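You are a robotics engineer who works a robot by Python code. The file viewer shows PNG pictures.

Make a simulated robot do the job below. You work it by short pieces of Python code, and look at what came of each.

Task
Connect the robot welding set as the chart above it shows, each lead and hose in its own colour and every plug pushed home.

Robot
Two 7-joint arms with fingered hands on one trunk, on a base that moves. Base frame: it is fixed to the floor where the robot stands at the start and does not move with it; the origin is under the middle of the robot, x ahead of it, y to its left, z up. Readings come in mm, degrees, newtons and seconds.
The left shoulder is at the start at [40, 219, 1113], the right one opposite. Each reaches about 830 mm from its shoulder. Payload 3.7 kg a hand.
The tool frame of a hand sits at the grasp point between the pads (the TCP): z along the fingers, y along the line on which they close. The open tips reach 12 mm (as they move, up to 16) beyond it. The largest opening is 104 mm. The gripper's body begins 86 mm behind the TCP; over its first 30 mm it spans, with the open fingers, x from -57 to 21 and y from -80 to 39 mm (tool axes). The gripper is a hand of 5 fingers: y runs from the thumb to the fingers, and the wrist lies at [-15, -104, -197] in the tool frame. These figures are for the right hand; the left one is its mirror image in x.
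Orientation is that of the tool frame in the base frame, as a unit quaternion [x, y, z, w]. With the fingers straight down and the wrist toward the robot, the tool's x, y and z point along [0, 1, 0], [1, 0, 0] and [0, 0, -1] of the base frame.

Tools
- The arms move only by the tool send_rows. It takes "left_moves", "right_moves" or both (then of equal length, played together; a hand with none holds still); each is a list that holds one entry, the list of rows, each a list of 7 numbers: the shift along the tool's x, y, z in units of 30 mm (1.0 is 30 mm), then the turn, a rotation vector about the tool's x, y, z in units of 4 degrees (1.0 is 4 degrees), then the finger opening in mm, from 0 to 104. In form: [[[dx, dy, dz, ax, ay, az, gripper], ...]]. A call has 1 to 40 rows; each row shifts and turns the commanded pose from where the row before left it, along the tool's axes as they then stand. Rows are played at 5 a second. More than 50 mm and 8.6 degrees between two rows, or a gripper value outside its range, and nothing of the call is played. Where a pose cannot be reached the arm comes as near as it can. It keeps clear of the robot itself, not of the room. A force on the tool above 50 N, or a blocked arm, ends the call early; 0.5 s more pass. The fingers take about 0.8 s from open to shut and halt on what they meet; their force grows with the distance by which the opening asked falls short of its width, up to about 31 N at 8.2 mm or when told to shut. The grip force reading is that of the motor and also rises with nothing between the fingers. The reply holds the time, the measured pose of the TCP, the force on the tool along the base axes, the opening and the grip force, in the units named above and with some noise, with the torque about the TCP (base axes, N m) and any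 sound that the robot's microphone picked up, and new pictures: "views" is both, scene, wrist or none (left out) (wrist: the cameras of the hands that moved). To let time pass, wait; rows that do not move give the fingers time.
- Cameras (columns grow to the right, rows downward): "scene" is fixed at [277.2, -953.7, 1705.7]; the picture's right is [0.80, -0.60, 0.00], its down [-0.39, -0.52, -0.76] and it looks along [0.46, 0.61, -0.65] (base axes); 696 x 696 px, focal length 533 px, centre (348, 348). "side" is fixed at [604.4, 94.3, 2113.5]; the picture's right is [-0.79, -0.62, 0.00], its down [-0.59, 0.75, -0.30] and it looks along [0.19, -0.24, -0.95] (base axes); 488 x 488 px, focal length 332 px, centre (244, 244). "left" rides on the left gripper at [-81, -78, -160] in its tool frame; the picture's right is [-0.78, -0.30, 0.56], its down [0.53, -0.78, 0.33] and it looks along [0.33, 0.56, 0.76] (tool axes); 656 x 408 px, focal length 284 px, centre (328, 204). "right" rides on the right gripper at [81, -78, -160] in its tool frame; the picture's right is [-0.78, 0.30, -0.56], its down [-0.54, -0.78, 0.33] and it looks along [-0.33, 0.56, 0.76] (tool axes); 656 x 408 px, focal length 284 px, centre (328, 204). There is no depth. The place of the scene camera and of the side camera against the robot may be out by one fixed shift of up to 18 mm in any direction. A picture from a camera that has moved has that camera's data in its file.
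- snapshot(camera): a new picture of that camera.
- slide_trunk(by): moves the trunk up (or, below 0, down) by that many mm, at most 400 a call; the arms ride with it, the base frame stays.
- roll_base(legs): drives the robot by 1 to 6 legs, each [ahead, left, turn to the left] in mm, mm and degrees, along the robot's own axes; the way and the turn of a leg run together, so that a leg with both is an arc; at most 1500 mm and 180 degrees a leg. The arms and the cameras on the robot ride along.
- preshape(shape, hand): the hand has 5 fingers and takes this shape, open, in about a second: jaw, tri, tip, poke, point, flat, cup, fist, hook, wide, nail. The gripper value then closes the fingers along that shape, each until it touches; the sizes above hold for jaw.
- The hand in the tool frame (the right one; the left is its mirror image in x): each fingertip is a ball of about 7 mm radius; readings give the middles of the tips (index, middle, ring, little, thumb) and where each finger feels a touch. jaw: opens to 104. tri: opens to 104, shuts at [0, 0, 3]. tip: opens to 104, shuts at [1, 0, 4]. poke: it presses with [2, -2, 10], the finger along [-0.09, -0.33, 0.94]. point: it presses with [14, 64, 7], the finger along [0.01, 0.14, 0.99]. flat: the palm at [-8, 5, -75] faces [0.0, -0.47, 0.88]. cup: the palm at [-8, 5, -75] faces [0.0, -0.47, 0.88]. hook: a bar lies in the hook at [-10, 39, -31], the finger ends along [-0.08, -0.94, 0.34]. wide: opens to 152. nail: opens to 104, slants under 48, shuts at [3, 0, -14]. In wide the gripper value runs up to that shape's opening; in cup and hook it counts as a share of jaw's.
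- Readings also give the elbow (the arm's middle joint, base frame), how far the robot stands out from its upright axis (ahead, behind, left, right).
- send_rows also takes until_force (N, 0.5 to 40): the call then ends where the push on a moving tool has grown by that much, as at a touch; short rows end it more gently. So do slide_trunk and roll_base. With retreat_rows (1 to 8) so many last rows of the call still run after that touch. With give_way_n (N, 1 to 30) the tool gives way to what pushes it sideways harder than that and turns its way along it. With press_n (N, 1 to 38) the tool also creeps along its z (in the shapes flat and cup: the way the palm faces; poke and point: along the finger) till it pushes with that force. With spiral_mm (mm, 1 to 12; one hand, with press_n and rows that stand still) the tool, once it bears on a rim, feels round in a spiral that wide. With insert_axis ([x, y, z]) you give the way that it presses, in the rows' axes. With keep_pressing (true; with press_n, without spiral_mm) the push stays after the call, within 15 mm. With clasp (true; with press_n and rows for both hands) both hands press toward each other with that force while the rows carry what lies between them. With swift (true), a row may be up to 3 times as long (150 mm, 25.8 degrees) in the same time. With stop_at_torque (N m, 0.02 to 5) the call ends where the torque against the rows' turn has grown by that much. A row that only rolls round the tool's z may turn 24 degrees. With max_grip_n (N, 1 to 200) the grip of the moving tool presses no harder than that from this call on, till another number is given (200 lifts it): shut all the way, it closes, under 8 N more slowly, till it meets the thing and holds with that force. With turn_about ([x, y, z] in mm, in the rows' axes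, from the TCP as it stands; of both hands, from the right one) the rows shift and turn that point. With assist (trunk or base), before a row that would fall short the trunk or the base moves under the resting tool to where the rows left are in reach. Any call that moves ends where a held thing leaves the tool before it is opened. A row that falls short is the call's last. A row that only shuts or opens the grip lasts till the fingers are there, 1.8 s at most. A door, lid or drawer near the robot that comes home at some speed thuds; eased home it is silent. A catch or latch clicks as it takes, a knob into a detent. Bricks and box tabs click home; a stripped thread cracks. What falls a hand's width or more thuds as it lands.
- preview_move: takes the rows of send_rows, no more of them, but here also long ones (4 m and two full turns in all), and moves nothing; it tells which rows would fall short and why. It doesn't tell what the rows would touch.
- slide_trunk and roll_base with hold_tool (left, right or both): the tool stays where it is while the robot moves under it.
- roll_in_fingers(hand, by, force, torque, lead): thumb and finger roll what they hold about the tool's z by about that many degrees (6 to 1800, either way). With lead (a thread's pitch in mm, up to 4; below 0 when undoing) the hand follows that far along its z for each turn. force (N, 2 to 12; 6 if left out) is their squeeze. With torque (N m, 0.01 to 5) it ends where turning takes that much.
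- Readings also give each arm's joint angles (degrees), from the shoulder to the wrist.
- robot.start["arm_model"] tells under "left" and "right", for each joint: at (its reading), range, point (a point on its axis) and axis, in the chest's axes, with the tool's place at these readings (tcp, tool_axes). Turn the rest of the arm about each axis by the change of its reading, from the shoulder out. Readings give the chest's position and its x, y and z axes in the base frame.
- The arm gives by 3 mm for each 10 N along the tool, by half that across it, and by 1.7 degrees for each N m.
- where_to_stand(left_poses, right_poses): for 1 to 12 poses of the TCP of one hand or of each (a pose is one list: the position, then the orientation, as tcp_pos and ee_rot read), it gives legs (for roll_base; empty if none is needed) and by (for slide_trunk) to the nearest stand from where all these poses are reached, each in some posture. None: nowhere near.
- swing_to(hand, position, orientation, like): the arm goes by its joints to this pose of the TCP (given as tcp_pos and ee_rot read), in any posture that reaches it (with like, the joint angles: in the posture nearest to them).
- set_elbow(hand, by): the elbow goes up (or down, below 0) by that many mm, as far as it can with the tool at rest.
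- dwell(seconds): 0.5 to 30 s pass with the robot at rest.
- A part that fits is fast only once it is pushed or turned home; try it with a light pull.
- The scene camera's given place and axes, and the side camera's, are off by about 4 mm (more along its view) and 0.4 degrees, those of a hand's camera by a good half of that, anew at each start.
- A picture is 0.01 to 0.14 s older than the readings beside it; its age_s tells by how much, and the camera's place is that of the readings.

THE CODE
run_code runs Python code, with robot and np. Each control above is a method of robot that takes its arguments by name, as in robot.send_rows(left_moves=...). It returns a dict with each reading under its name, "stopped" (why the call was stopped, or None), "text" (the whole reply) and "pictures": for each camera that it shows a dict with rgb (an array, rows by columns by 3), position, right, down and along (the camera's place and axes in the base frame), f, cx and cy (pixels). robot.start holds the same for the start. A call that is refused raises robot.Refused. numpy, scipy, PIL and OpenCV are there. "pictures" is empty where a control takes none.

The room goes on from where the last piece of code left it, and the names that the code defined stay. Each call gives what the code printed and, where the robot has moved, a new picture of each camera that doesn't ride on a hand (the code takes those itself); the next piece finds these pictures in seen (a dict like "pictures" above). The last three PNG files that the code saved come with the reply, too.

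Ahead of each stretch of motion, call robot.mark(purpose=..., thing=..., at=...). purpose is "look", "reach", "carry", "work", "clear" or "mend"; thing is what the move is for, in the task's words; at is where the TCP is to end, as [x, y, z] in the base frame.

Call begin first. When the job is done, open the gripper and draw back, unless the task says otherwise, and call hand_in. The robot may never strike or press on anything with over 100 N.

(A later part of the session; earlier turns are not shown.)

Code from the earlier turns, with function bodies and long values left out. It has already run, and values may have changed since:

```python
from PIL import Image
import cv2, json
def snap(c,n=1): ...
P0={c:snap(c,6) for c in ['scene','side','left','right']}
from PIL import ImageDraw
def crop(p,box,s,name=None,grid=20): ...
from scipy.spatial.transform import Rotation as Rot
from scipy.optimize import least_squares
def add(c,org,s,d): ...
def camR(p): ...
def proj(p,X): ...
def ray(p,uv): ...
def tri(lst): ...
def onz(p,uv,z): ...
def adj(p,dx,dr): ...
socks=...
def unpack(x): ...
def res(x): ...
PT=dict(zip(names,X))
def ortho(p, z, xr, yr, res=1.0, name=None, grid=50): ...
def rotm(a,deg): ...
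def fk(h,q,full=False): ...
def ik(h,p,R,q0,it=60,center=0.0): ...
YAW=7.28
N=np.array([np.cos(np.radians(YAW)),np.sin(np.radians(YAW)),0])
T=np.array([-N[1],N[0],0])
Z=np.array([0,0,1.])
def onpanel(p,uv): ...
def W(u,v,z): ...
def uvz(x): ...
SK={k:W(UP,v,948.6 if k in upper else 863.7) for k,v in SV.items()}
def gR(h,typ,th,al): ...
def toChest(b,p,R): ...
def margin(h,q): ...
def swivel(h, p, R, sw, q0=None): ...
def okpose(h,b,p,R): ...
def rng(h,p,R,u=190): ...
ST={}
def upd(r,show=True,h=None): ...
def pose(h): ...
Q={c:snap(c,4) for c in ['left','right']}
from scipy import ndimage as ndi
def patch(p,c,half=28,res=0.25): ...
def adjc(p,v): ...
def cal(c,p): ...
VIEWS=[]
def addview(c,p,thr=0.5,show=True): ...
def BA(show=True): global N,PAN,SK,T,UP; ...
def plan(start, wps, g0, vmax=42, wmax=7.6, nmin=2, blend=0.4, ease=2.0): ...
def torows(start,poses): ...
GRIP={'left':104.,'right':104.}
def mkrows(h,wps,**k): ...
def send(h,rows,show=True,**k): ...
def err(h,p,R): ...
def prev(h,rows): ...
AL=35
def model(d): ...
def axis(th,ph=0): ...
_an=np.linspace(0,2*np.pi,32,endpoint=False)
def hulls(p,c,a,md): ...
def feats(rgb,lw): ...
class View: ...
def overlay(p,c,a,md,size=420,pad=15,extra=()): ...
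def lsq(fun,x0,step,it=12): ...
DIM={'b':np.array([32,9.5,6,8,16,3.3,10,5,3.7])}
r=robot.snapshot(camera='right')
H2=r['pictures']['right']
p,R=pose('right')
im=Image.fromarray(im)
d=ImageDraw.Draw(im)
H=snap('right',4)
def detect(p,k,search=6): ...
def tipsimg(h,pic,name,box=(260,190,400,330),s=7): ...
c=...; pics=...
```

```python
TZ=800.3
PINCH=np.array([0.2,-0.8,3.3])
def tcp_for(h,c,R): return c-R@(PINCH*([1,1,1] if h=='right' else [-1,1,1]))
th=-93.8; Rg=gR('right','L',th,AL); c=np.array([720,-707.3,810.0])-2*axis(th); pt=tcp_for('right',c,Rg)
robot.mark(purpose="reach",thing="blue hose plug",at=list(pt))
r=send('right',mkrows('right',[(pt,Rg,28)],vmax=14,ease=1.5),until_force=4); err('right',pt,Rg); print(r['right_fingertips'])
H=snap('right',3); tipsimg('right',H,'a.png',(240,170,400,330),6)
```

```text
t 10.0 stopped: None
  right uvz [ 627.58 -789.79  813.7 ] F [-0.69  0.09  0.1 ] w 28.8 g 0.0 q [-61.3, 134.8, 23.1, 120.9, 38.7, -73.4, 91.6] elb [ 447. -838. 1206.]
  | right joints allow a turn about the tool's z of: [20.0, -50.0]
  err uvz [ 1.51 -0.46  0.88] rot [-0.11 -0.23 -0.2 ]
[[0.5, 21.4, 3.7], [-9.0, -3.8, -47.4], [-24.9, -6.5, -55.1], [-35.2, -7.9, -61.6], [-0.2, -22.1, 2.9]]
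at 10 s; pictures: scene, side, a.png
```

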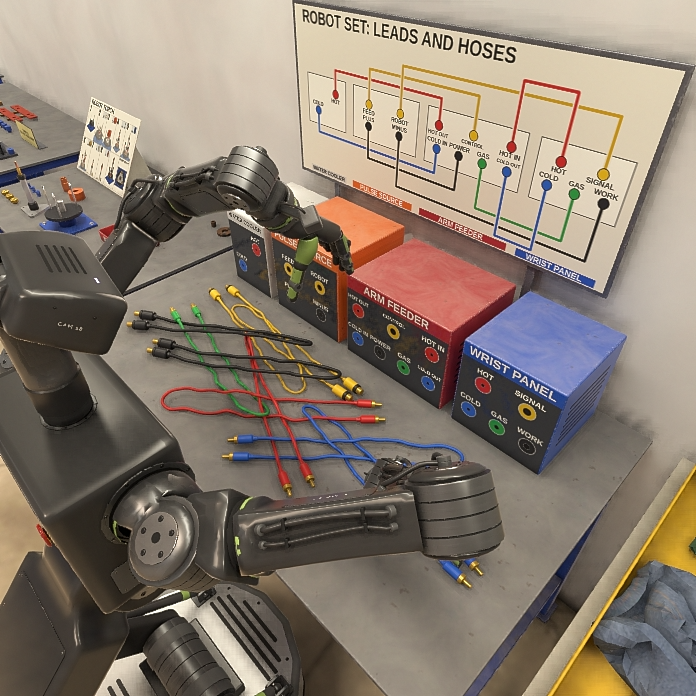

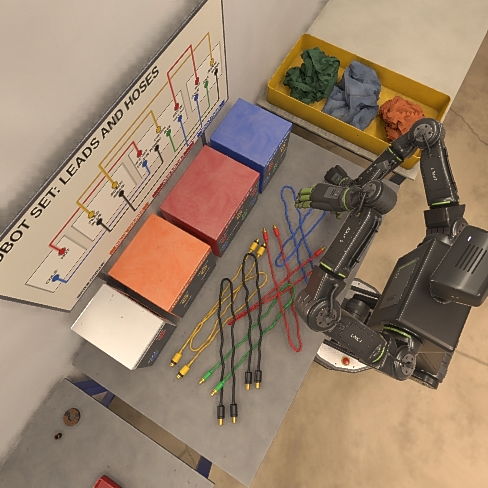

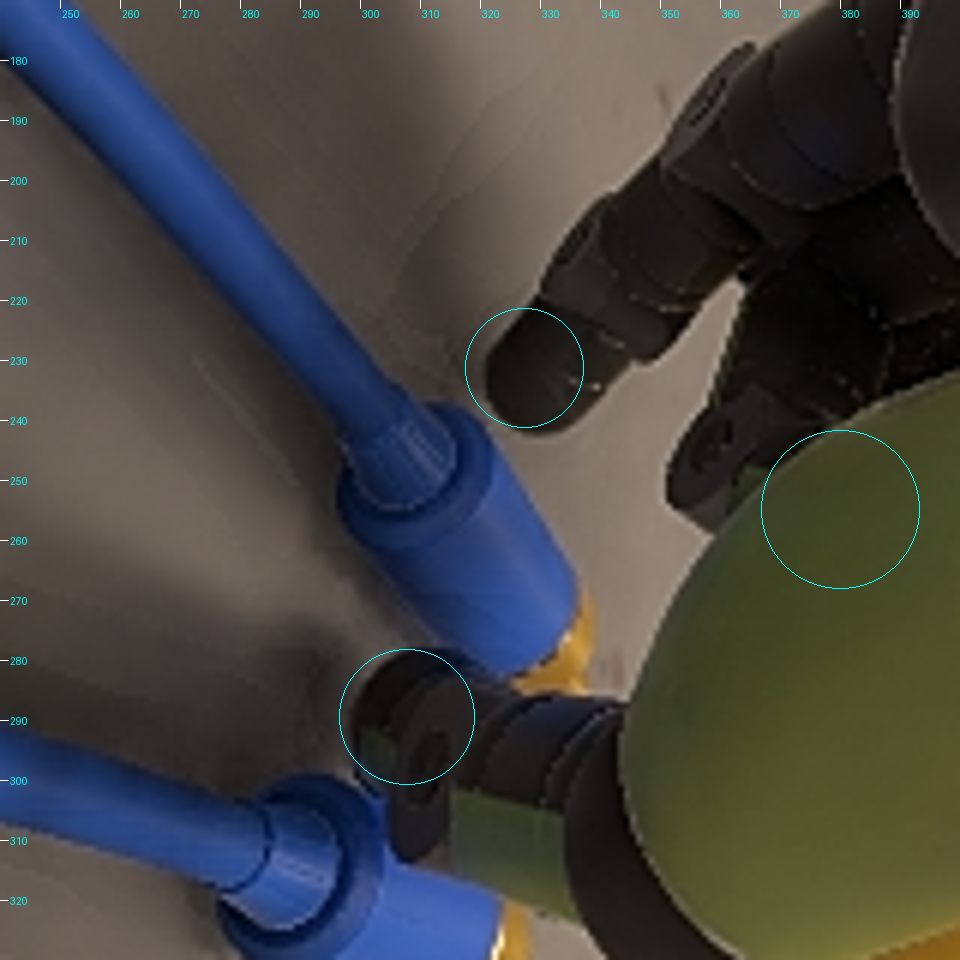

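```python
p,R=pose('right'); print('cam in tool',R.T@(H['position']-p)); print(np.round(R.T@camR(H).T,4).tolist())
for c_,pic in [('left',P0['left']),('right',P0['right'])]:
    p0=np.array(robot.start[c_+'_tcp_pos']); R0=Rot.from_quat(robot.start[c_+'_ee_rot']).as_matrix(); print(c_,R0.T@(pic['position']-p0),np.round(R0.T@camR(pic).T,4).tolist())
print(robot.start['pictures'].keys())
r=send('right',[[0,0,0,0,0,0,0]]); print(r['right_fingertips']); print(r['text'])
H=snap('right',3); p,R=pose('right'); print('cam in tool',R.T@(H['position']-p)); tipsimg('right',H,'a.png',(240,170,400,330),6)
```

```text
cam in tool [  79.9   -76.48 -159.48]
[[-0.7757, -0.5359, -0.3332], [0.2984, -0.7767, 0.5547], [-0.5561, 0.3309, 0.7624]]
left [ -81.58  -78.12 -158.71] [[-0.7771, 0.5331, 0.3344], [-0.2949, -0.7779, 0.555], [0.556, 0.3327, 0.7617]]
right [  80.7  -77.2 -158.7] [[-0.7773, -0.5335, -0.3334], [0.2952, -0.7773, 0.5556], [-0.5556, 0.3334, 0.7617]]
dict_keys(['scene', 'right', 'left', 'side'])
t 11.5 stopped: None
  right uvz [ 627.27 -789.85  813.8 ] F [-0.54 -1.04 -0.3 ] w 10.1 g 31.5 q [-61.3, 134.7, 23.1, 120.9, 38.6, -73.4, 91.6] elb [ 443. -837. 1206.]
  | left_mean force: [-0.09, 0.04, 0.11]
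  | right_mean force: [-0.02, -0.14, 0.13]
  | right_touch: [[1.2, 8.9, 4.4], -, -, -, [0.3, -8.0, 1.3]]
  | right joints allow a turn about the tool's z of: [20.0, -50.0]
[[1.4, 12.0, 4.0], [-9.4, -3.1, -51.9], [-24.8, -7.0, -59.3], [-35.9, -7.0, -66.1], [-0.3, -12.2, 1.3]]
time: 11.5
left_tcp_pos: [672.4, -354.3, 1217.2]
left_ee_rot: [0.663, 0.748, 0.0, -0.001]
left_contact_force: [0.6, 0.0, -0.3]
left_mean force: [-0.09, 0.04, 0.11]
left_ft_torque: [0.01, -0.01, 0.03]
left_gripper_width: 103.7
left_grasp_force: 0.1
left_shape: jaw
left_fingertips: [[-6.3, 58.1, 2.7], [10.6, 59.6, 3.8], [28.6, 60.0, 0.1], [43.5, 57.3, -18.3], [0.4, -59.4, 1.9]]
left_joint angles: [122.1, 7.2, -69.5, 84.9, 83.1, -109.3, 75.7]
left_elbow: [522.5, -91.7, 1287.2]
right_tcp_pos: [722.3, -704.0, 813.8]
right_ee_rot: [0.697, 0.651, -0.22, 0.206]
right_contact_force: [-0.4, -1.1, -0.3]
right_mean force: [-0.02, -0.14, 0.13]
right_ft_torque: [0.01, 0.03, -0.01]
right_gripper_width: 10.1
right_grasp_force: 31.5
right_shape: tip
right_fingertips: [[1.4, 12.0, 4.0], [-9.4, -3.1, -51.9], [-24.8, -7.0, -59.3], [-35.9, -7.0, -66.1], [-0.3, -12.2, 1.3]]
right_touch: [[1.2, 8.9, 4.4], -, -, -, [0.3, -8.0, 1.3]]
right_joint angles: [-61.3, 134.7, 23.1, 120.9, 38.6, -73.4, 91.6]
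right_elbow: [545.0, -773.8, 1205.6]
right joints allow a turn about the tool's z of: [20.0, -50.0]
trunk travel left (down, up): [-350.0, 121.0]
robot x, y, heading: [246.0, -365.7, 7.0]
stands out: [501.0, 374.0, 307.0, 520.0]
chest position: [248.2, -368.3, 1111.9]
chest axes: [[0.9929, 0.1193, -0.0018], [-0.1193, 0.9929, 0.0015], [0.002, -0.0013, 1.0]]
cam in tool [  80.06  -76.59 -159.29]
at 12 s; pictures: scene, side, a.png
```

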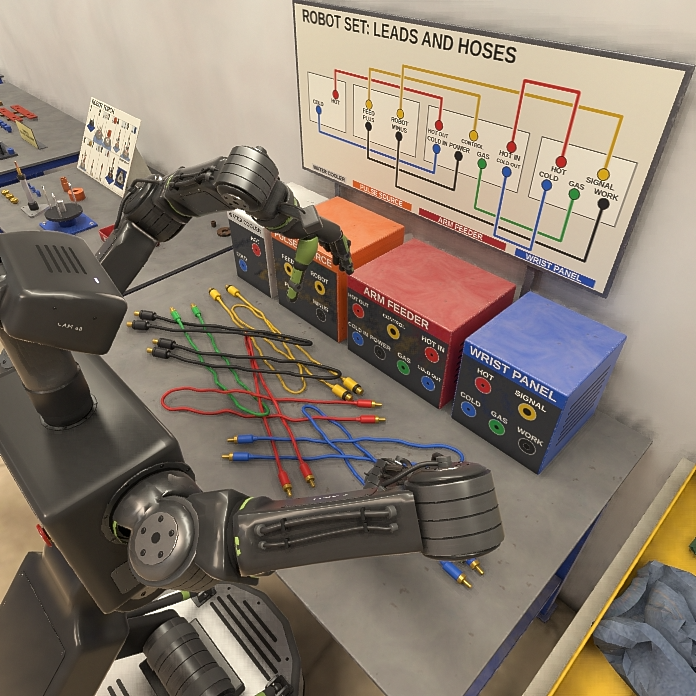

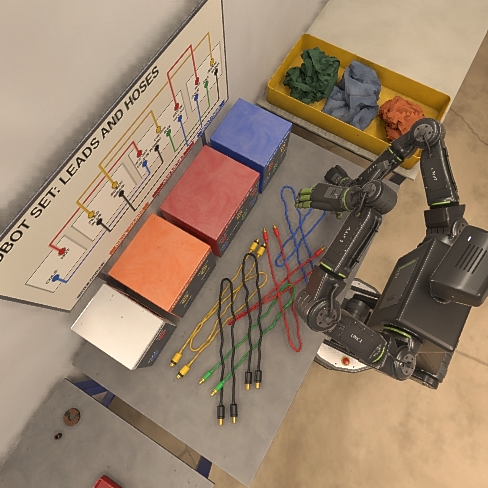

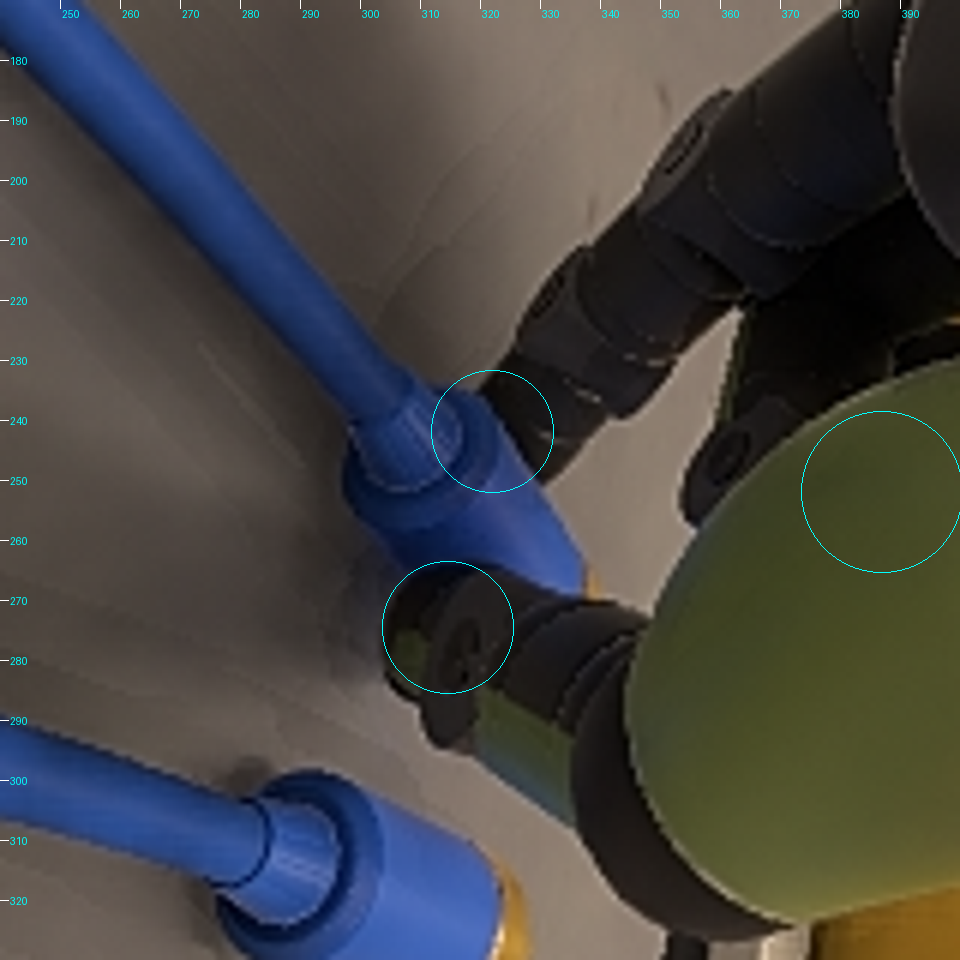

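```python
_Rc=Rot.from_matrix(np.array([[-0.7772,-0.5333,-0.3339],[0.295,-0.7776,0.5553],[-0.5558,0.333,0.7617]])).as_matrix()
MOUNT={'right':(np.array([80.7,-77.7,-159.5]),_Rc)}
_M=np.diag([-1.,1,1]); MOUNT['left']=(_M@MOUNT['right'][0],_M@_Rc@_M)
def toolof(h,pic):
    Rc=Rot.from_matrix(camR(pic).T).as_matrix(); R=Rc@MOUNT[h][1].T; return pic['position']-R@MOUNT[h][0],R
def mir(h): return np.array([1.,1,1]) if h=='right' else np.array([-1.,1,1])
def thumbmask(h,pic):
    p,R=toolof(h,pic); t=np.array(ST[h+'_fingertips'][4]); 
    off=proj(pic,p+R@t)-proj(pic,p+R@(np.array([-0.3,-12.2,1.3])*mir(h)))
    poly=np.array([(301,274),(304,267),(309,262.5),(320,261.5),(333,266),(345,269),(351,252),(366,240),(400,228),(420,228),(420,360),(335,345),(318,304),(301,288)],float)
    if h=='left': poly[:,0]=656-poly[:,0]
    poly[:5]+=off; poly[-2:]+=off
    m=np.ones((408,656),np.uint8); cv2.fillPoly(m,[np.round(poly).astype(np.int32)],0); return m>0
def pinchc(h):
    t=np.array(ST[h+'_fingertips']); return (t[0]+t[4])/2
LW={'b':0.03,'r':0.03,'g':0.03,'y':0.03,'k':0.12}
def fit_held(h,pic,col,c0,a0,prior=None,extra=(),name='a.png',md=None):
    pc=cal(h,pic); md=md or model(DIM[col])[1:]; p,R=toolof(h,pic); th=np.degrees(np.arctan2(a0[1],a0[0])); ph=np.degrees(np.arcsin(a0[2]))
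    x=np.r_[c0,th,ph]
    for rep in range(2):
        Vs=[View(pc,x[:3],axis(x[3],x[4]),[md[0]]+md,LW[col],thumbmask(h,pic),pad=4)]+[View(q,x[:3],axis(x[3],x[4]),[md[0]]+md,LW[col],m_,pad=5) for q,m_ in extra]
        def fun(x):
            a=axis(x[3],x[4]); r=[v.res(x[:3],a,model(DIM[col])) for v in Vs]
            if prior is not None:
                d=p+R@prior-x[:3]; d-=a*(d@a); r.append(np.repeat(d/0.5,9))
            return np.concatenate(r)
        x,c=lsq(fun,x,[.3,.3,.3,.8,.8],12)
    a=axis(x[3],x[4]); d=p+R@pinchc(h)-x[:3]; s=d@a
    print('  held: c',uvz(x[:3]),'yaw',round(x[3]-YAW,1),'pitch',round(x[4],1),'cost',round(c,3),'| tool c',R.T@(x[:3]-p),'a',np.round(R.T@a,3).tolist(),'pinch at s=%.1f'%s,'off',R.T@(d-s*a))
    if name: Image.fromarray(np.hstack([overlay(q,x[:3],a,model(DIM[col]),size=480,pad=25) for q in [pc]+[e[0] for e in extra]])).save(name)
    return x[:3],a,R.T@(x[:3]-p),R.T@a
cW,aW,cT,aT=fit_held('right',H,'b',np.array([720,-707.3,809.]),axis(-93.8))
print(toolof('right',H)[0]-pose('right')[0])
```

```text
held: c [ 627.6  -793.17  809.61] yaw -98.8 pitch -2.1 cost 0.403 | tool c [ 0.57 -0.1   5.1 ] a [-0.795, 0.041, 0.605] pinch at s=-1.5 off [-1.19  0.06 -1.56]
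[ 1.02 -0.8   0.31]
at 12 s; pictures: a.png
```

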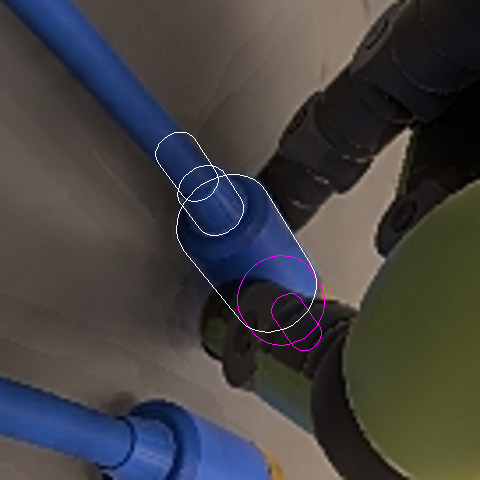

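```python
def tipS(col): d=DIM[col]; return d[0]/2+d[2]+d[4]
def align(R,aT,a):
    a0=R@aT; v=np.cross(a0,a); s=np.linalg.norm(v)
    return R if s<1e-9 else rotm(v,np.degrees(np.arctan2(s,a0@a)))@R
Ri=gR('right','L',YAW,AL); pi_=SK['wCOLD']-N*(20+tipS('b'))-Ri@cT
p,R=pose('right')
robot.mark(purpose="carry",thing="blue hose plug to WRIST PANEL COLD",at=list(SK['wCOLD']-26*N))
rows=mkrows('right',[(p+45*Z+8*N,R,0),(pi_-25*N+12*Z,gR('right','L',YAW-8,AL),0),(pi_,Ri,0)],vmax=32,wmax=7)
print(len(rows),robot.preview_move(right_moves=[rows])['text'][:300])
r=send('right',rows); err('right',pi_,Ri); print(r['right_fingertips'])
H=snap('right',4); crop(H,(0,0,656,408),2,'b.png',50)
p,R=toolof('right',H); cW,aW,cT1,aT1=fit_held('right',H,'b',p+R@cT,R@aT)
```

```text
18 every row is in reach
right fingertips at the last pose, as now bent (base frame): [[880.0, -490.0, 861.0], [858.0, -508.0, 912.0], [867.0, -511.0, 928.0], [873.0, -510.0, 939.0], [883.0, -514.0, 863.0]]
t 15.7 stopped: None
  right uvz [ 809.51 -608.59  862.7 ] F [ 0.58 -0.98  0.3 ] w 10.2 g 31.4 q [-66.5, 142.9, 32.7, 82.3, 9.8, 21.9, 43.3] elb [ 478. -797. 1201.]
  | right_touch: [[1.2, 8.7, 3.9], -, -, -, [0.9, -7.4, 1.2]]
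  | right joints allow a turn about the tool's z of: [10.0, -10.0]
  err uvz [ 0.16  1.34 -2.49] rot [ 0.15  0.01 -0.14]
[[1.4, 12.0, 4.0], [-7.6, -2.2, -58.9], [-25.1, -4.6, -64.8], [-37.5, -6.2, -69.9], [0.4, -11.9, 1.6]]
  held: c [ 811.84 -608.69  858.59] yaw 4.9 pitch -3.1 cost 0.419 | tool c [0.56 0.5  5.22] a [-0.783, 0.083, 0.617] pinch at s=-1.8 off [-1.07 -0.3  -1.31]
at 16 s; pictures: scene, side, b.png, a.png
```

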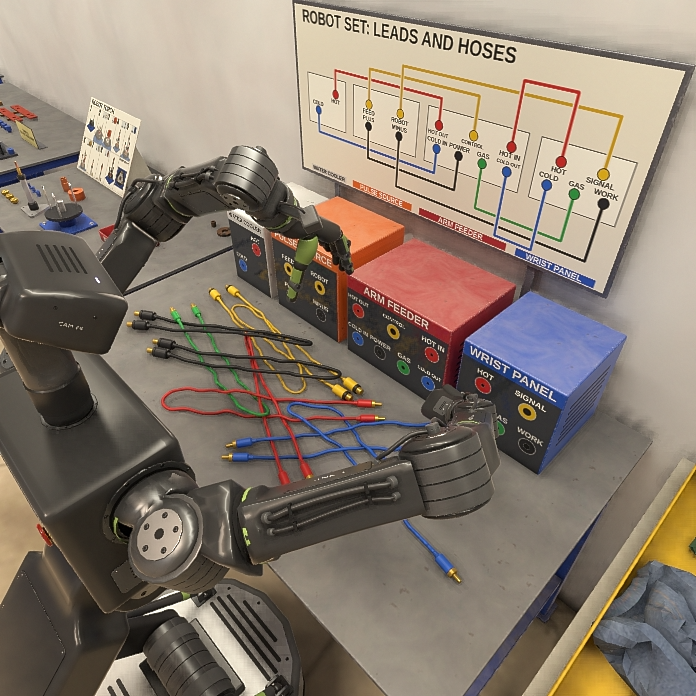

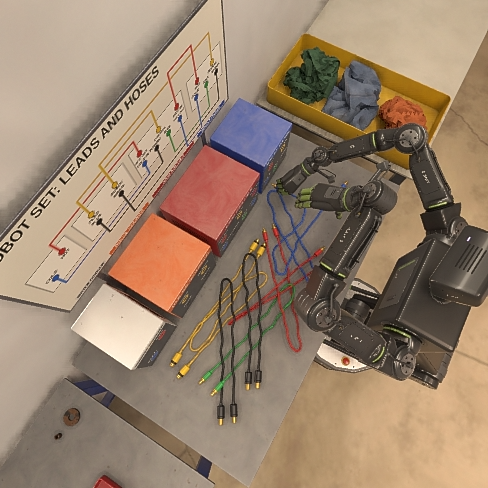

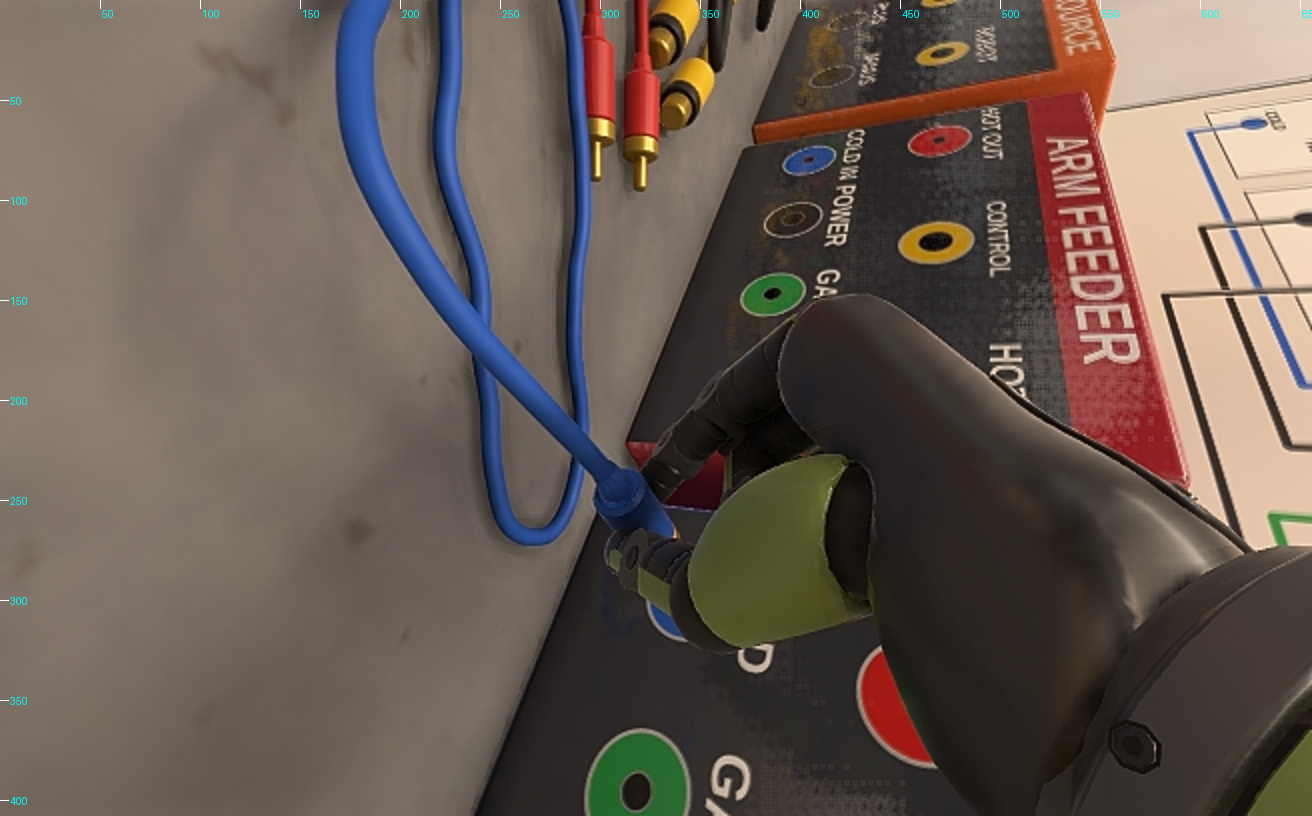

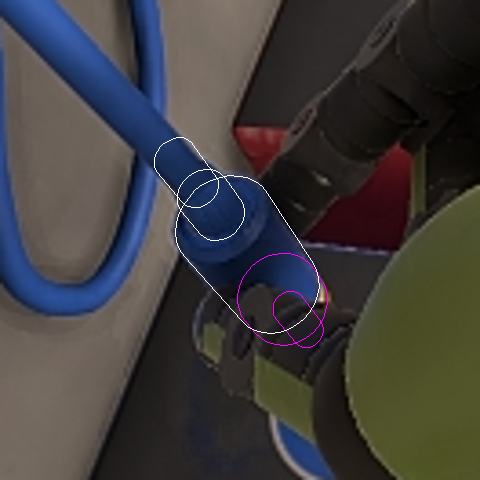

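```python
addview('right',H,0.55); BA()
L=snap('left',4); Sd=snap('side',6); 
p,R=toolof('right',H); cW,aW,cT1,aT1=fit_held('right',H,'b',p+R@cT,R@aT,name=None)
print('tip-socket',uvz(cW+tipS('b')*aW-SK['wCOLD']))
Image.fromarray(np.hstack([overlay(q,cW,aW,model(DIM['b']),size=600,pad=50,extra=[SK['wCOLD']]) for q in [cal('left',L),cal('side',Sd)]])).save('a.png')
addview('right',H,0.55); VIEWS.pop()
print(robot.preview_move(right_moves=[mkrows('right',[(pose('right')[0]+38*N,Ri,0)])])['text'][:300])
```

```text
MINUS dv -1.5 dz -0.5 s 0.55;   HOTOUT dv -1.7 dz -0.1 s 0.72;   COLDIN dv -1.9 dz -0.1 s 0.70;   POWER dv -1.7 dz 0.2 s 0.80;   CONTROL dv -1.5 dz 0.3 s 0.68;   fGAS dv -1.7 dz 0.6 s 0.79;   wHOT dv -1.1 dz 1.3 s 0.58;   wGAS dv -1.4 dz 1.9 s 0.63;
cost 28.47939255316704 n 359 panel [  7.34 871.12  -3.37 861.06  84.92] sd [0.08 0.8  1.24 1.01 0.12]
[ 0.   -0.   -0.05  0.16  0.05  0.16 -0.09 -0.04  0.21  0.07 -0.22 -0.06 -0.1   0.03  0.06 -0.06 -0.01 -0.1 ]
scene [-0.41 13.81  1.   -0.2   0.2   0.28] [2.8  2.7  1.33 0.12 0.13 0.09]
side [ 5.37  1.78 15.34 -0.04 -0.07  0.  ] [3.62 3.61 2.91 0.16 0.16 0.13]
left [ 0.46 -0.55  0.2  -0.03 -0.09  0.01] [1.05 1.03 0.99 0.09 0.09 0.07]
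right [-0.1   1.56  4.59  0.08  0.06 -0.03] [0.98 0.7  0.64 0.07 0.06 0.06]
  held: c [ 813.64 -607.66  857.05] yaw 4.6 pitch -2.5 cost 0.421 | tool c [-0.03  1.53  7.51] a [-0.79, 0.078, 0.609] pinch at s=-3.7 off [-2.01 -1.19 -2.45]
tip-socket [-19.31   6.62  -5.71]
   MINUS dv 0.9 dz -0.2 s 0.55;   HOTOUT dv 0.3 dz -0.0 s 0.72;   COLDIN dv 0.4 dz -0.3 s 0.71;   POWER dv 0.4 dz -0.2 s 0.79;   CONTROL dv 0.3 dz 0.0 s 0.68;   fGAS dv 0.2 dz -0.1 s 0.79;   wHOT dv 0.1 dz 0.2 s 0.58;   wGAS dv 0.1 dz 0.3 s 0.63;
right hand would fall short: row 2, 3 (row 2: joint 1, 2 at its end (1 is at the shoulder); short by 18.0 mm and 0.0 degrees; another posture of the arm reaches the last pose; with assist the robot looks for a place from which the rows are in reach)
right fingertips at the last pose, as now bent (ba
at 16 s; pictures: scene, side, a.png
```

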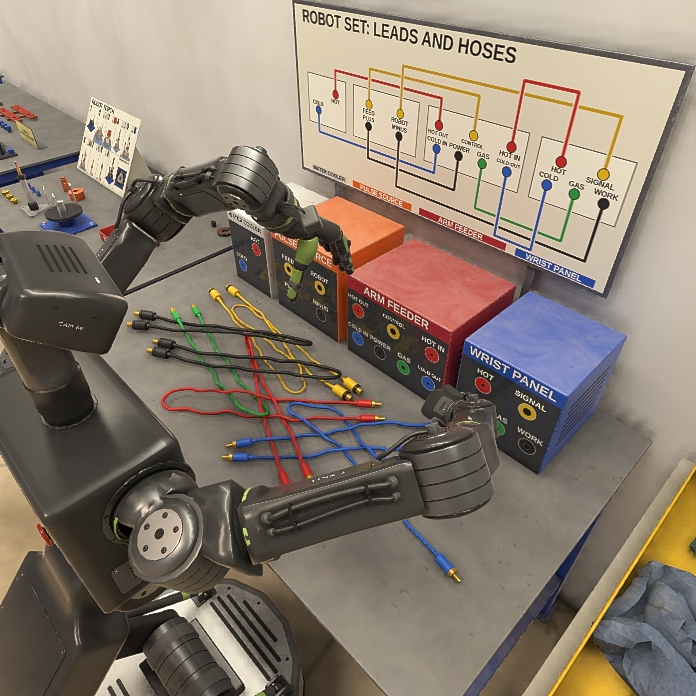

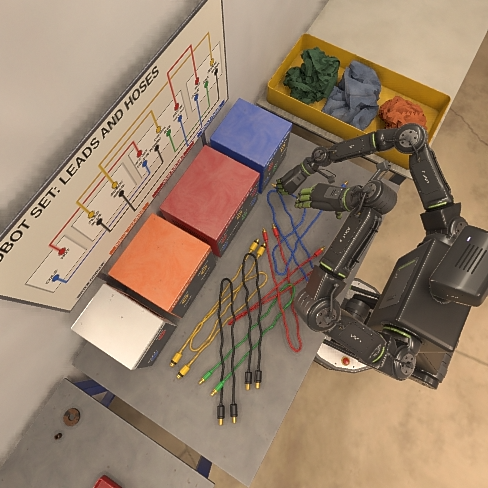

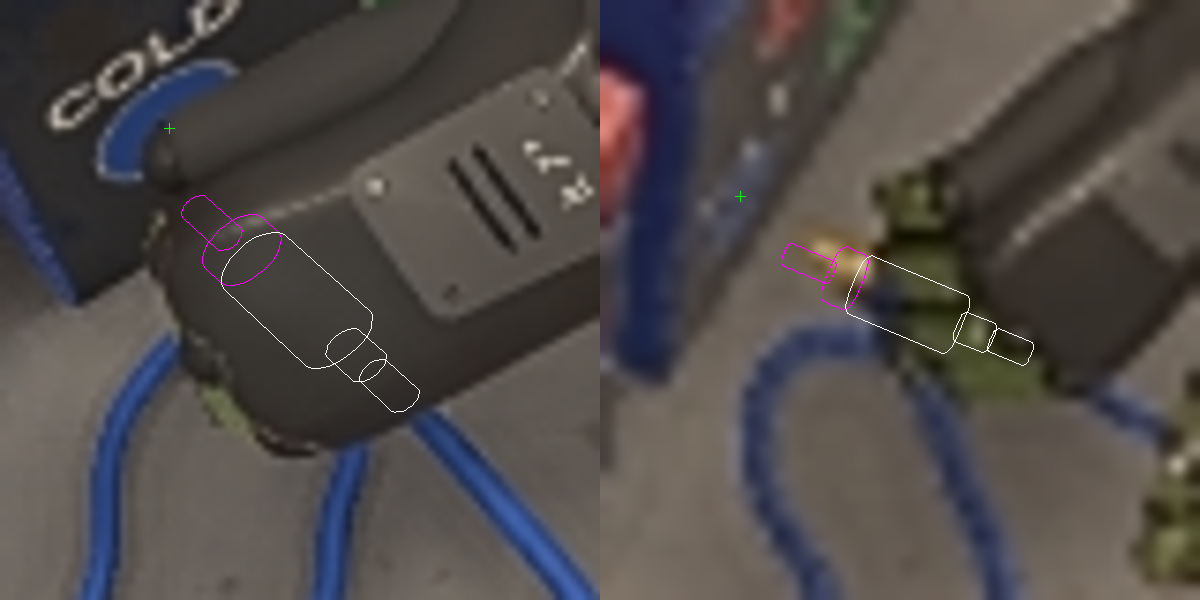

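```python
LOG=[]
def chest():
    return np.array(ST['chest position']),Rot.from_matrix(np.array(ST['chest axes']).T).as_matrix()
def ikw(h,p,R,q0=None,dc=np.zeros(3),**k):
    o,Rc=chest(); return ik(h,Rc.T@(p-o-dc),Rc.T@R,ST[h+'_joint angles'] if q0 is None else q0,**k)
pf=pose('right')[0]+38*N
for dc in [0*Z,-50*Z,-100*Z,25*N,35*N,25*N-30*Z,60*T,100*T]:
    q,e=ikw('right',pf,Ri,dc=dc,center=0.3); print(uvz(dc),q,round(e,1))
print('normal',ikw('right',pf,Ri,q0=[60,30,-60,70,0,0,0],center=0.3))
def fit_held(h,pic,col,c0,a0,ay=0.0,say=0.015,extra=(),name='a.png',sy=0.3):
    pc=cal(h,pic); md=model(DIM[col])[1:]; p,R=toolof(h,pic); th=np.degrees(np.arctan2(a0[1],a0[0])); ph=np.degrees(np.arcsin(a0[2]))
    x=np.r_[c0,th,ph]; pin=p+R@pinchc(h)
    for rep in range(2):
        Vs=[View(pc,x[:3],axis(x[3],x[4]),[md[0]]+md,LW[col],thumbmask(h,pic),pad=3)]+[View(q,x[:3],axis(x[3],x[4]),[md[0]]+md,LW[col],m_,pad=5) for q,m_ in extra]
        def fun(x):
            a=axis(x[3],x[4]); r=[v.res(x[:3],a,md) for v in Vs]
            d=pin-x[:3]; d-=a*(d@a); r.append(np.repeat([d@R[:,1]/sy,(a@R[:,1]-ay)/say],25))
            return np.concatenate(r)
        x,c=lsq(fun,x,[.3,.3,.3,.8,.8],12)
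    a=axis(x[3],x[4]); d=pin-x[:3]; s=d@a
    print('  held: c',uvz(x[:3]),'yaw',round(x[3]-YAW,1),'pitch',round(x[4],1),'cost',round(c,3),'| tool c',R.T@(x[:3]-p),'a',np.round(R.T@a,3).tolist(),'pinch at s=%.1f'%s,'off',R.T@(d-s*a))
    if name: Image.fromarray(np.hstack([overlay(q,x[:3],a,model(DIM[col]),size=480,pad=25) for q in [pc]+[e[0] for e in extra]])).save(name)
    return x[:3],a,R.T@(x[:3]-p),R.T@a
p,R=toolof('right',H)
for say in (0.2,0.015):
    cW,aW,cT1,aT1=fit_held('right',H,'b',p+R@cT,R@aT,name=None,say=say); print('tip-socket',uvz(cW+tipS('b')*aW-SK['wCOLD']))
Image.fromarray(np.hstack([overlay(cal('right',H),cW,aW,model(DIM['b']),size=700,pad=8),overlay(cal('side',Sd),cW,aW,model(DIM['b']),size=700,pad=30,extra=[SK['wCOLD']])])).save('a.png')
```

```text
[0. 0. 0.] [-64.   145.    28.87  81.37  20.36  20.73  35.21] 32.8
[  0.   0. -50.] [-64.   145.    35.02  75.23   2.29  27.78  53.82] 9.8
[   0.    0. -100.] [-61.67 145.    39.44  71.36  -7.96  34.83  65.23] 0.0
[25. -0.  0.] [-64.   145.    27.96  82.79  21.55  21.38  34.06] 15.1
[35.  0.  0.] [-64.   145.    27.55  83.4   22.22  21.64  33.38] 8.1
[ 25.  -0. -30.] [-64.   144.95  31.77  78.86   8.9   25.79  47.19] 0.0
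[-0. 60.  0.] [-64.   145.    21.65  74.12  27.22  30.21  28.96] 23.5
[  0. 100.   0.] [-64.   145.    16.26  69.56  31.7   36.35  25.39] 22.7
normal (array([ 75.39,  43.13, -79.77,  69.16, -69.94,  44.72,  89.36]), np.float64(0.0019844048510177107))
  held: c [ 813.95 -610.14  858.89] yaw -24.5 pitch 25.7 cost 0.581 | tool c [-1.34 -0.95  6.19] a [-0.919, -0.376, 0.118] pinch at s=-2.8 off [-0.37 -0.06 -3.06]
tip-socket [-25.84 -13.54  14.72]
  held: c [ 812.06 -609.04  858.16] yaw -0.2 pitch 1.4 cost 0.656 | tool c [0.63 0.15 5.7 ] a [-0.832, -0.006, 0.555] pinch at s=-1.8 off [-1.25 -0.11 -1.88]
tip-socket [-20.74   1.99  -1.91]
at 16 s; pictures: a.png
```

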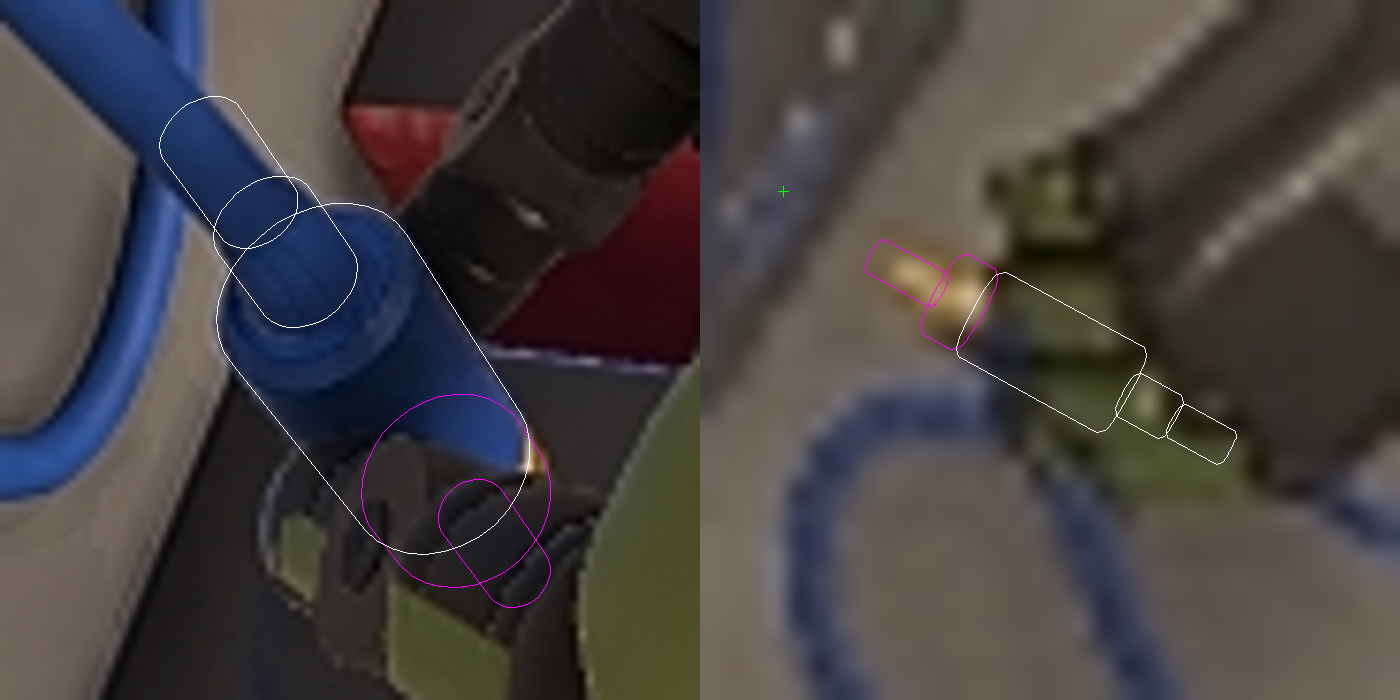

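```python
LOG.append(('pre wCOLD',H,dict(ST)))
robot.mark(purpose="carry",thing="blue hose plug to WRIST PANEL COLD",at=list(SK['wCOLD']-26*N))
r=upd(robot.slide_trunk(by=-80,hold_tool='right'),h='right'); print(r['chest position'])
H=snap('right',4); LOG.append(('pre wCOLD2',H,dict(ST)))
o=addview('right',H,0.55); VIEWS.pop()
p,R=toolof('right',H); cW,aW,cT1,aT1=fit_held('right',H,'b',p+R@cT1,R@aT1,name='a.png'); print('tip-socket',uvz(cW+tipS('b')*aW-SK['wCOLD']))
print(robot.preview_move(right_moves=[mkrows('right',[(pose('right')[0]+44*N,Ri,0)])])['text'][:200])
```

```text
t 18.4 stopped: None
  right uvz [ 807.72 -609.16  863.5 ] F [-0.15  0.42 -1.1 ] w 10.3 g 30.6 q [-53.4, 145.9, 25.9, 83.9, 11.3, 27.6, 50.0] elb [ 461. -787. 1179.]
  | right_touch: [[0.4, 8.7, 4.0], -, -, -, [0.7, -7.9, 1.7]]
[248.7, -367.6, 1032.0]
   MINUS dv -1.7 dz -0.1 s 0.59;   HOTOUT dv -1.6 dz -0.3 s 0.76;   COLDIN dv -1.3 dz -0.2 s 0.73;   POWER dv -1.1 dz -0.3 s 0.80;   CONTROL dv -1.4 dz -0.4 s 0.67;   fGAS dv -1.0 dz -0.4 s 0.81;   wHOT dv -0.8 dz -0.6 s 0.58;   wGAS dv -0.6 dz -0.6 s 0.64;
  held: c [ 812.87 -610.06  858.01] yaw -0.7 pitch 1.4 cost 0.662 | tool c [0.61 0.17 5.75] a [-0.832, -0.013, 0.554] pinch at s=-1.9 off [-1.27 -0.15 -1.91]
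tip-socket [-19.93   0.66  -2.13]
every row is in reach
right fingertips at the last pose, as now bent (base frame): [[924.0, -484.0, 859.0], [897.0, -501.0, 916.0], [908.0, -503.0, 930.0], [915.0, -503.0, 941.0], [926.0, -508.0, 860.
at 19 s; pictures: scene, side, a.png
```

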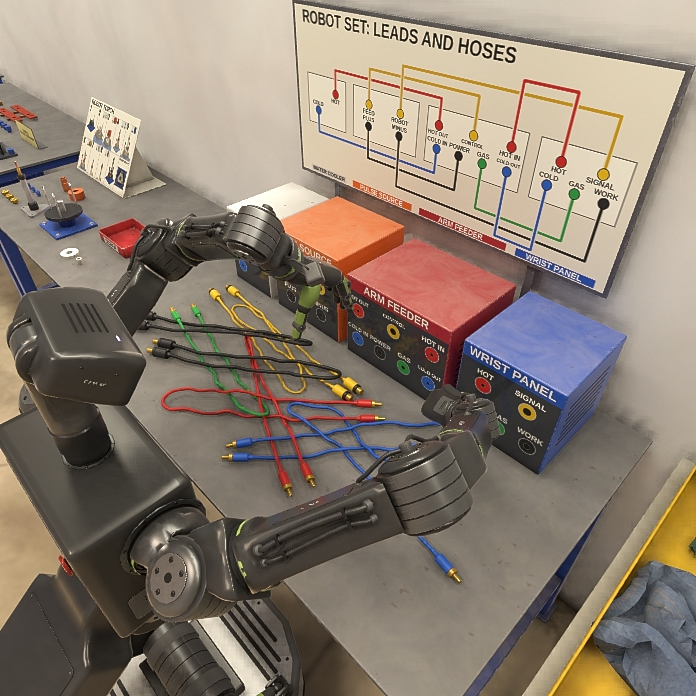

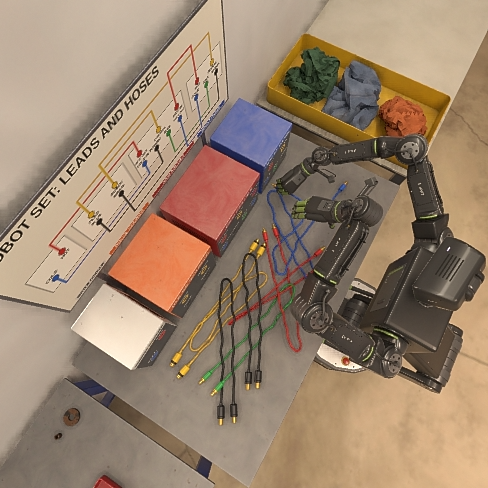

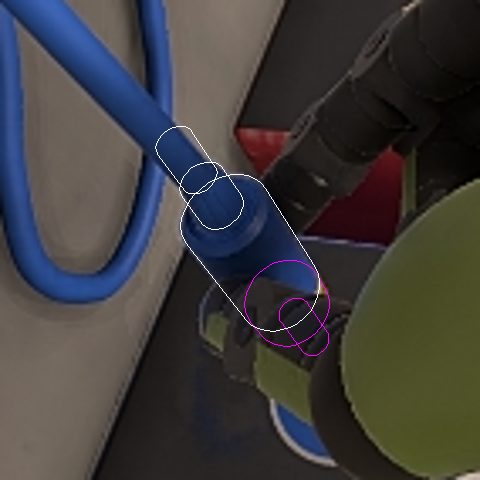

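```python
def register(h,pic,thr=0.55,show=True):
    # returns a function: true place -> place as this picture's frame sees it
    pc=cal(h,pic); o={}
    for k in socks:
        d=detect(pc,k)
        if d and d[2]>thr: o[k]=d[3]
    if not o: print('  no sockets seen'); return lambda X:X
    A=np.array([SK[k] for k in o]); U=np.array(list(o.values())); p0,_=toolof(h,pic)
    def f(x,X): return (X-p0)@Rot.from_rotvec(np.radians(x[3:])).as_matrix().T+p0+x[:3]
    s=least_squares(lambda x:np.r_[((proj(pc,f(x,A))-U)/0.25).ravel(),x[:3]/1.0,x[3:]/0.15],np.zeros(6),loss='soft_l1',f_scale=2)
    if show: print('  reg',list(o),uvz(s.x[:3]),s.x[3:],'rms %.2f'%np.sqrt(np.mean((proj(pc,f(s.x,A))-U)**2)))
    return lambda X:f(s.x,X)
def relrows(h,steps,R=None):
    # steps: world displacements, one for each row
    R=pose(h)[1] if R is None else R
    return [[*map(float,R.T@np.asarray(d)/30),0.,0.,0.,float(GRIP[h])] for d in steps]
reg=register('right',H); e=uvz(cW+tipS('b')*aW-reg(SK['wCOLD'])); print(e)
robot.mark(purpose="work",thing="push blue hose plug into WRIST PANEL COLD",at=list(SK['wCOLD']-26*N))
u0=pose('right')[0]@N
lat=-e[1]*T+(-e[2]+0.3)*Z; d1=-e[0]-3
steps=[(d1*N)*w+lat*l for w,l in [(0.2,0.4),(0.3,0.4),(0.3,0.2),(0.2,0)]]+[2*N]*10
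r=send('right',relrows('right',steps),until_force=6); print('advanced',pose('right')[0]@N-u0,'torque',r['right_ft_torque'],r['right_fingertips'])
H=snap('right',4); LOG.append(('in wCOLD',H,dict(ST))); reg=register('right',H)
p,R=toolof('right',H); cW,aW,cT2,aT2=fit_held('right',H,'b',p+R@cT1,R@aT1,name='a.png'); print('tip-socket',uvz(cW+tipS('b')*aW-reg(SK['wCOLD'])))
```

```text
reg ['MINUS', 'HOTOUT', 'COLDIN', 'POWER', 'CONTROL', 'fGAS', 'wHOT', 'wGAS'] [ 0.22 -0.6  -0.53] [ 0.04  0.06 -0.03] rms 0.03
[-20.15   1.29  -1.55]
t 22.2 stopped: stopped in row 13 (right hand): the force on the tool changed by as much as was asked; the commanded pose now lies on the row's line, as far along as the tool got
  right uvz [ 838.84 -610.22  864.3 ] F [ 2.68 -0.34  0.1 ] w 10.3 g 31.3 q [-59.3, 146.6, 32.2, 74.4, 3.5, 32.6, 56.5] elb [ 477. -782. 1157.]
  | right_touch: [[1.0, 9.4, 3.6], -, -, -, [1.0, -8.1, 1.5]]
  | right joints allow a turn about the tool's z of: [110.0, -20.0]
  | stopped in row 13 (right hand): the force on the tool changed by as much as was asked; the commanded pose now lies on the row's line, as far along as the tool got
advanced 31.11758407505988 torque [0.03, 0.02, 0.05] [[1.4, 12.0, 4.0], [-7.6, -2.2, -58.9], [-25.1, -4.6, -64.8], [-37.5, -6.2, -69.9], [0.4, -11.9, 1.6]]
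  reg ['HOTOUT', 'COLDIN', 'POWER', 'CONTROL', 'fGAS', 'COLDOUT', 'wGAS'] [0.9  0.39 0.22] [ 0.04  0.03 -0.05] rms 0.04
  held: c [ 842.33 -610.13  859.49] yaw -0.4 pitch 2.8 cost 0.713 | tool c [0.84 0.13 5.38] a [-0.847, -0.011, 0.531] pinch at s=-1.4 off [-1.14 -0.1  -1.83]
tip-socket [8.6  0.43 0.1 ]
at 22 s; pictures: scene, side, a.png
```

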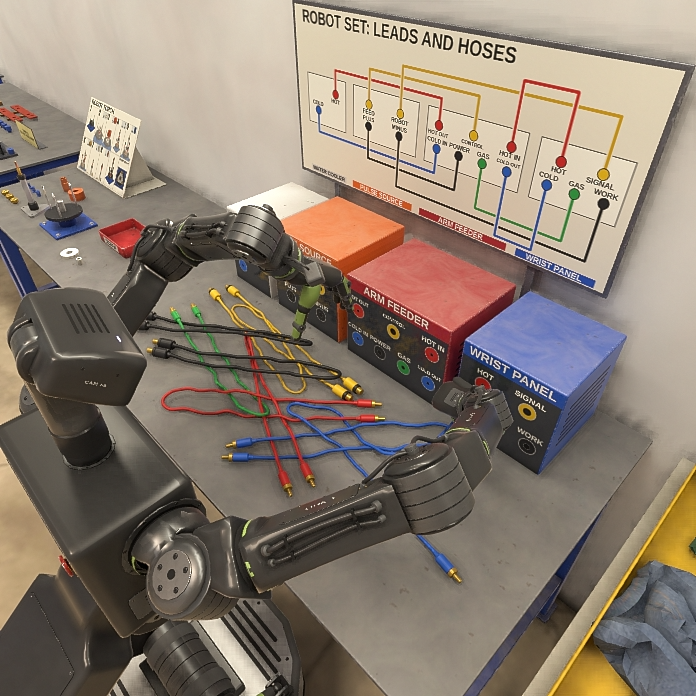

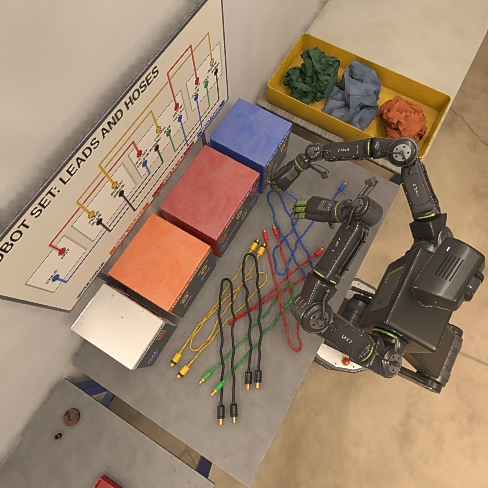

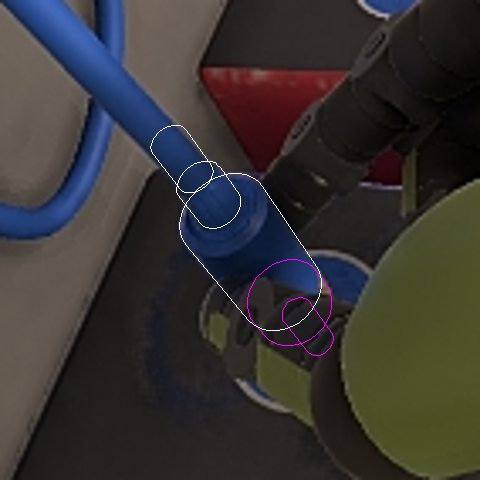

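```python
u0=pose('right')[0]@N
r=send('right',relrows('right',[1.5*N]*9),until_force=22); print('advanced',pose('right')[0]@N-u0,'torque',r['right_ft_torque'],r['right_fingertips'])
H=snap('right',4); LOG.append(('in wCOLD',H,dict(ST))); reg=register('right',H)
p,R=toolof('right',H); cW,aW,cT2,aT2=fit_held('right',H,'b',p+R@cT2,R@aT2,name='a.png'); print('tip-socket',uvz(cW+tipS('b')*aW-reg(SK['wCOLD'])))
```

```text
t 24.4 stopped: None
  right uvz [ 842.67 -609.39  865.  ] F [-15.66   0.49   1.7 ] w 10.5 g 30.6 q [-61.7, 146.7, 35.6, 71.3, -1.4, 34.4, 60.3] elb [ 483. -779. 1144.]
  | right_touch: [[1.0, 8.9, 2.9], -, -, -, [2.0, -8.1, 1.1]]
  | right joints allow a turn about the tool's z of: [100.0, -10.0]
advanced 3.834907197185089 torque [0.0, 0.05, 0.07] [[0.9, 12.5, 3.5], [-7.6, -2.2, -58.9], [-25.1, -4.6, -64.8], [-37.5, -6.2, -69.9], [1.4, -12.6, 1.9]]
  reg ['HOTOUT', 'COLDIN', 'POWER', 'CONTROL', 'fGAS', 'COLDOUT', 'wGAS'] [-0.52 -0.21  0.01] [ 0.14  0.05 -0.  ] rms 0.05
  held: c [ 843.4  -609.95  859.73] yaw -0.6 pitch 1.7 cost 0.754 | tool c [2.84 0.09 4.4 ] a [-0.841, -0.017, 0.54] pinch at s=0.5 off [-1.26 -0.13 -1.97]
tip-socket [11.12  1.   -0.15]
at 24 s; pictures: scene, side, a.png
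```

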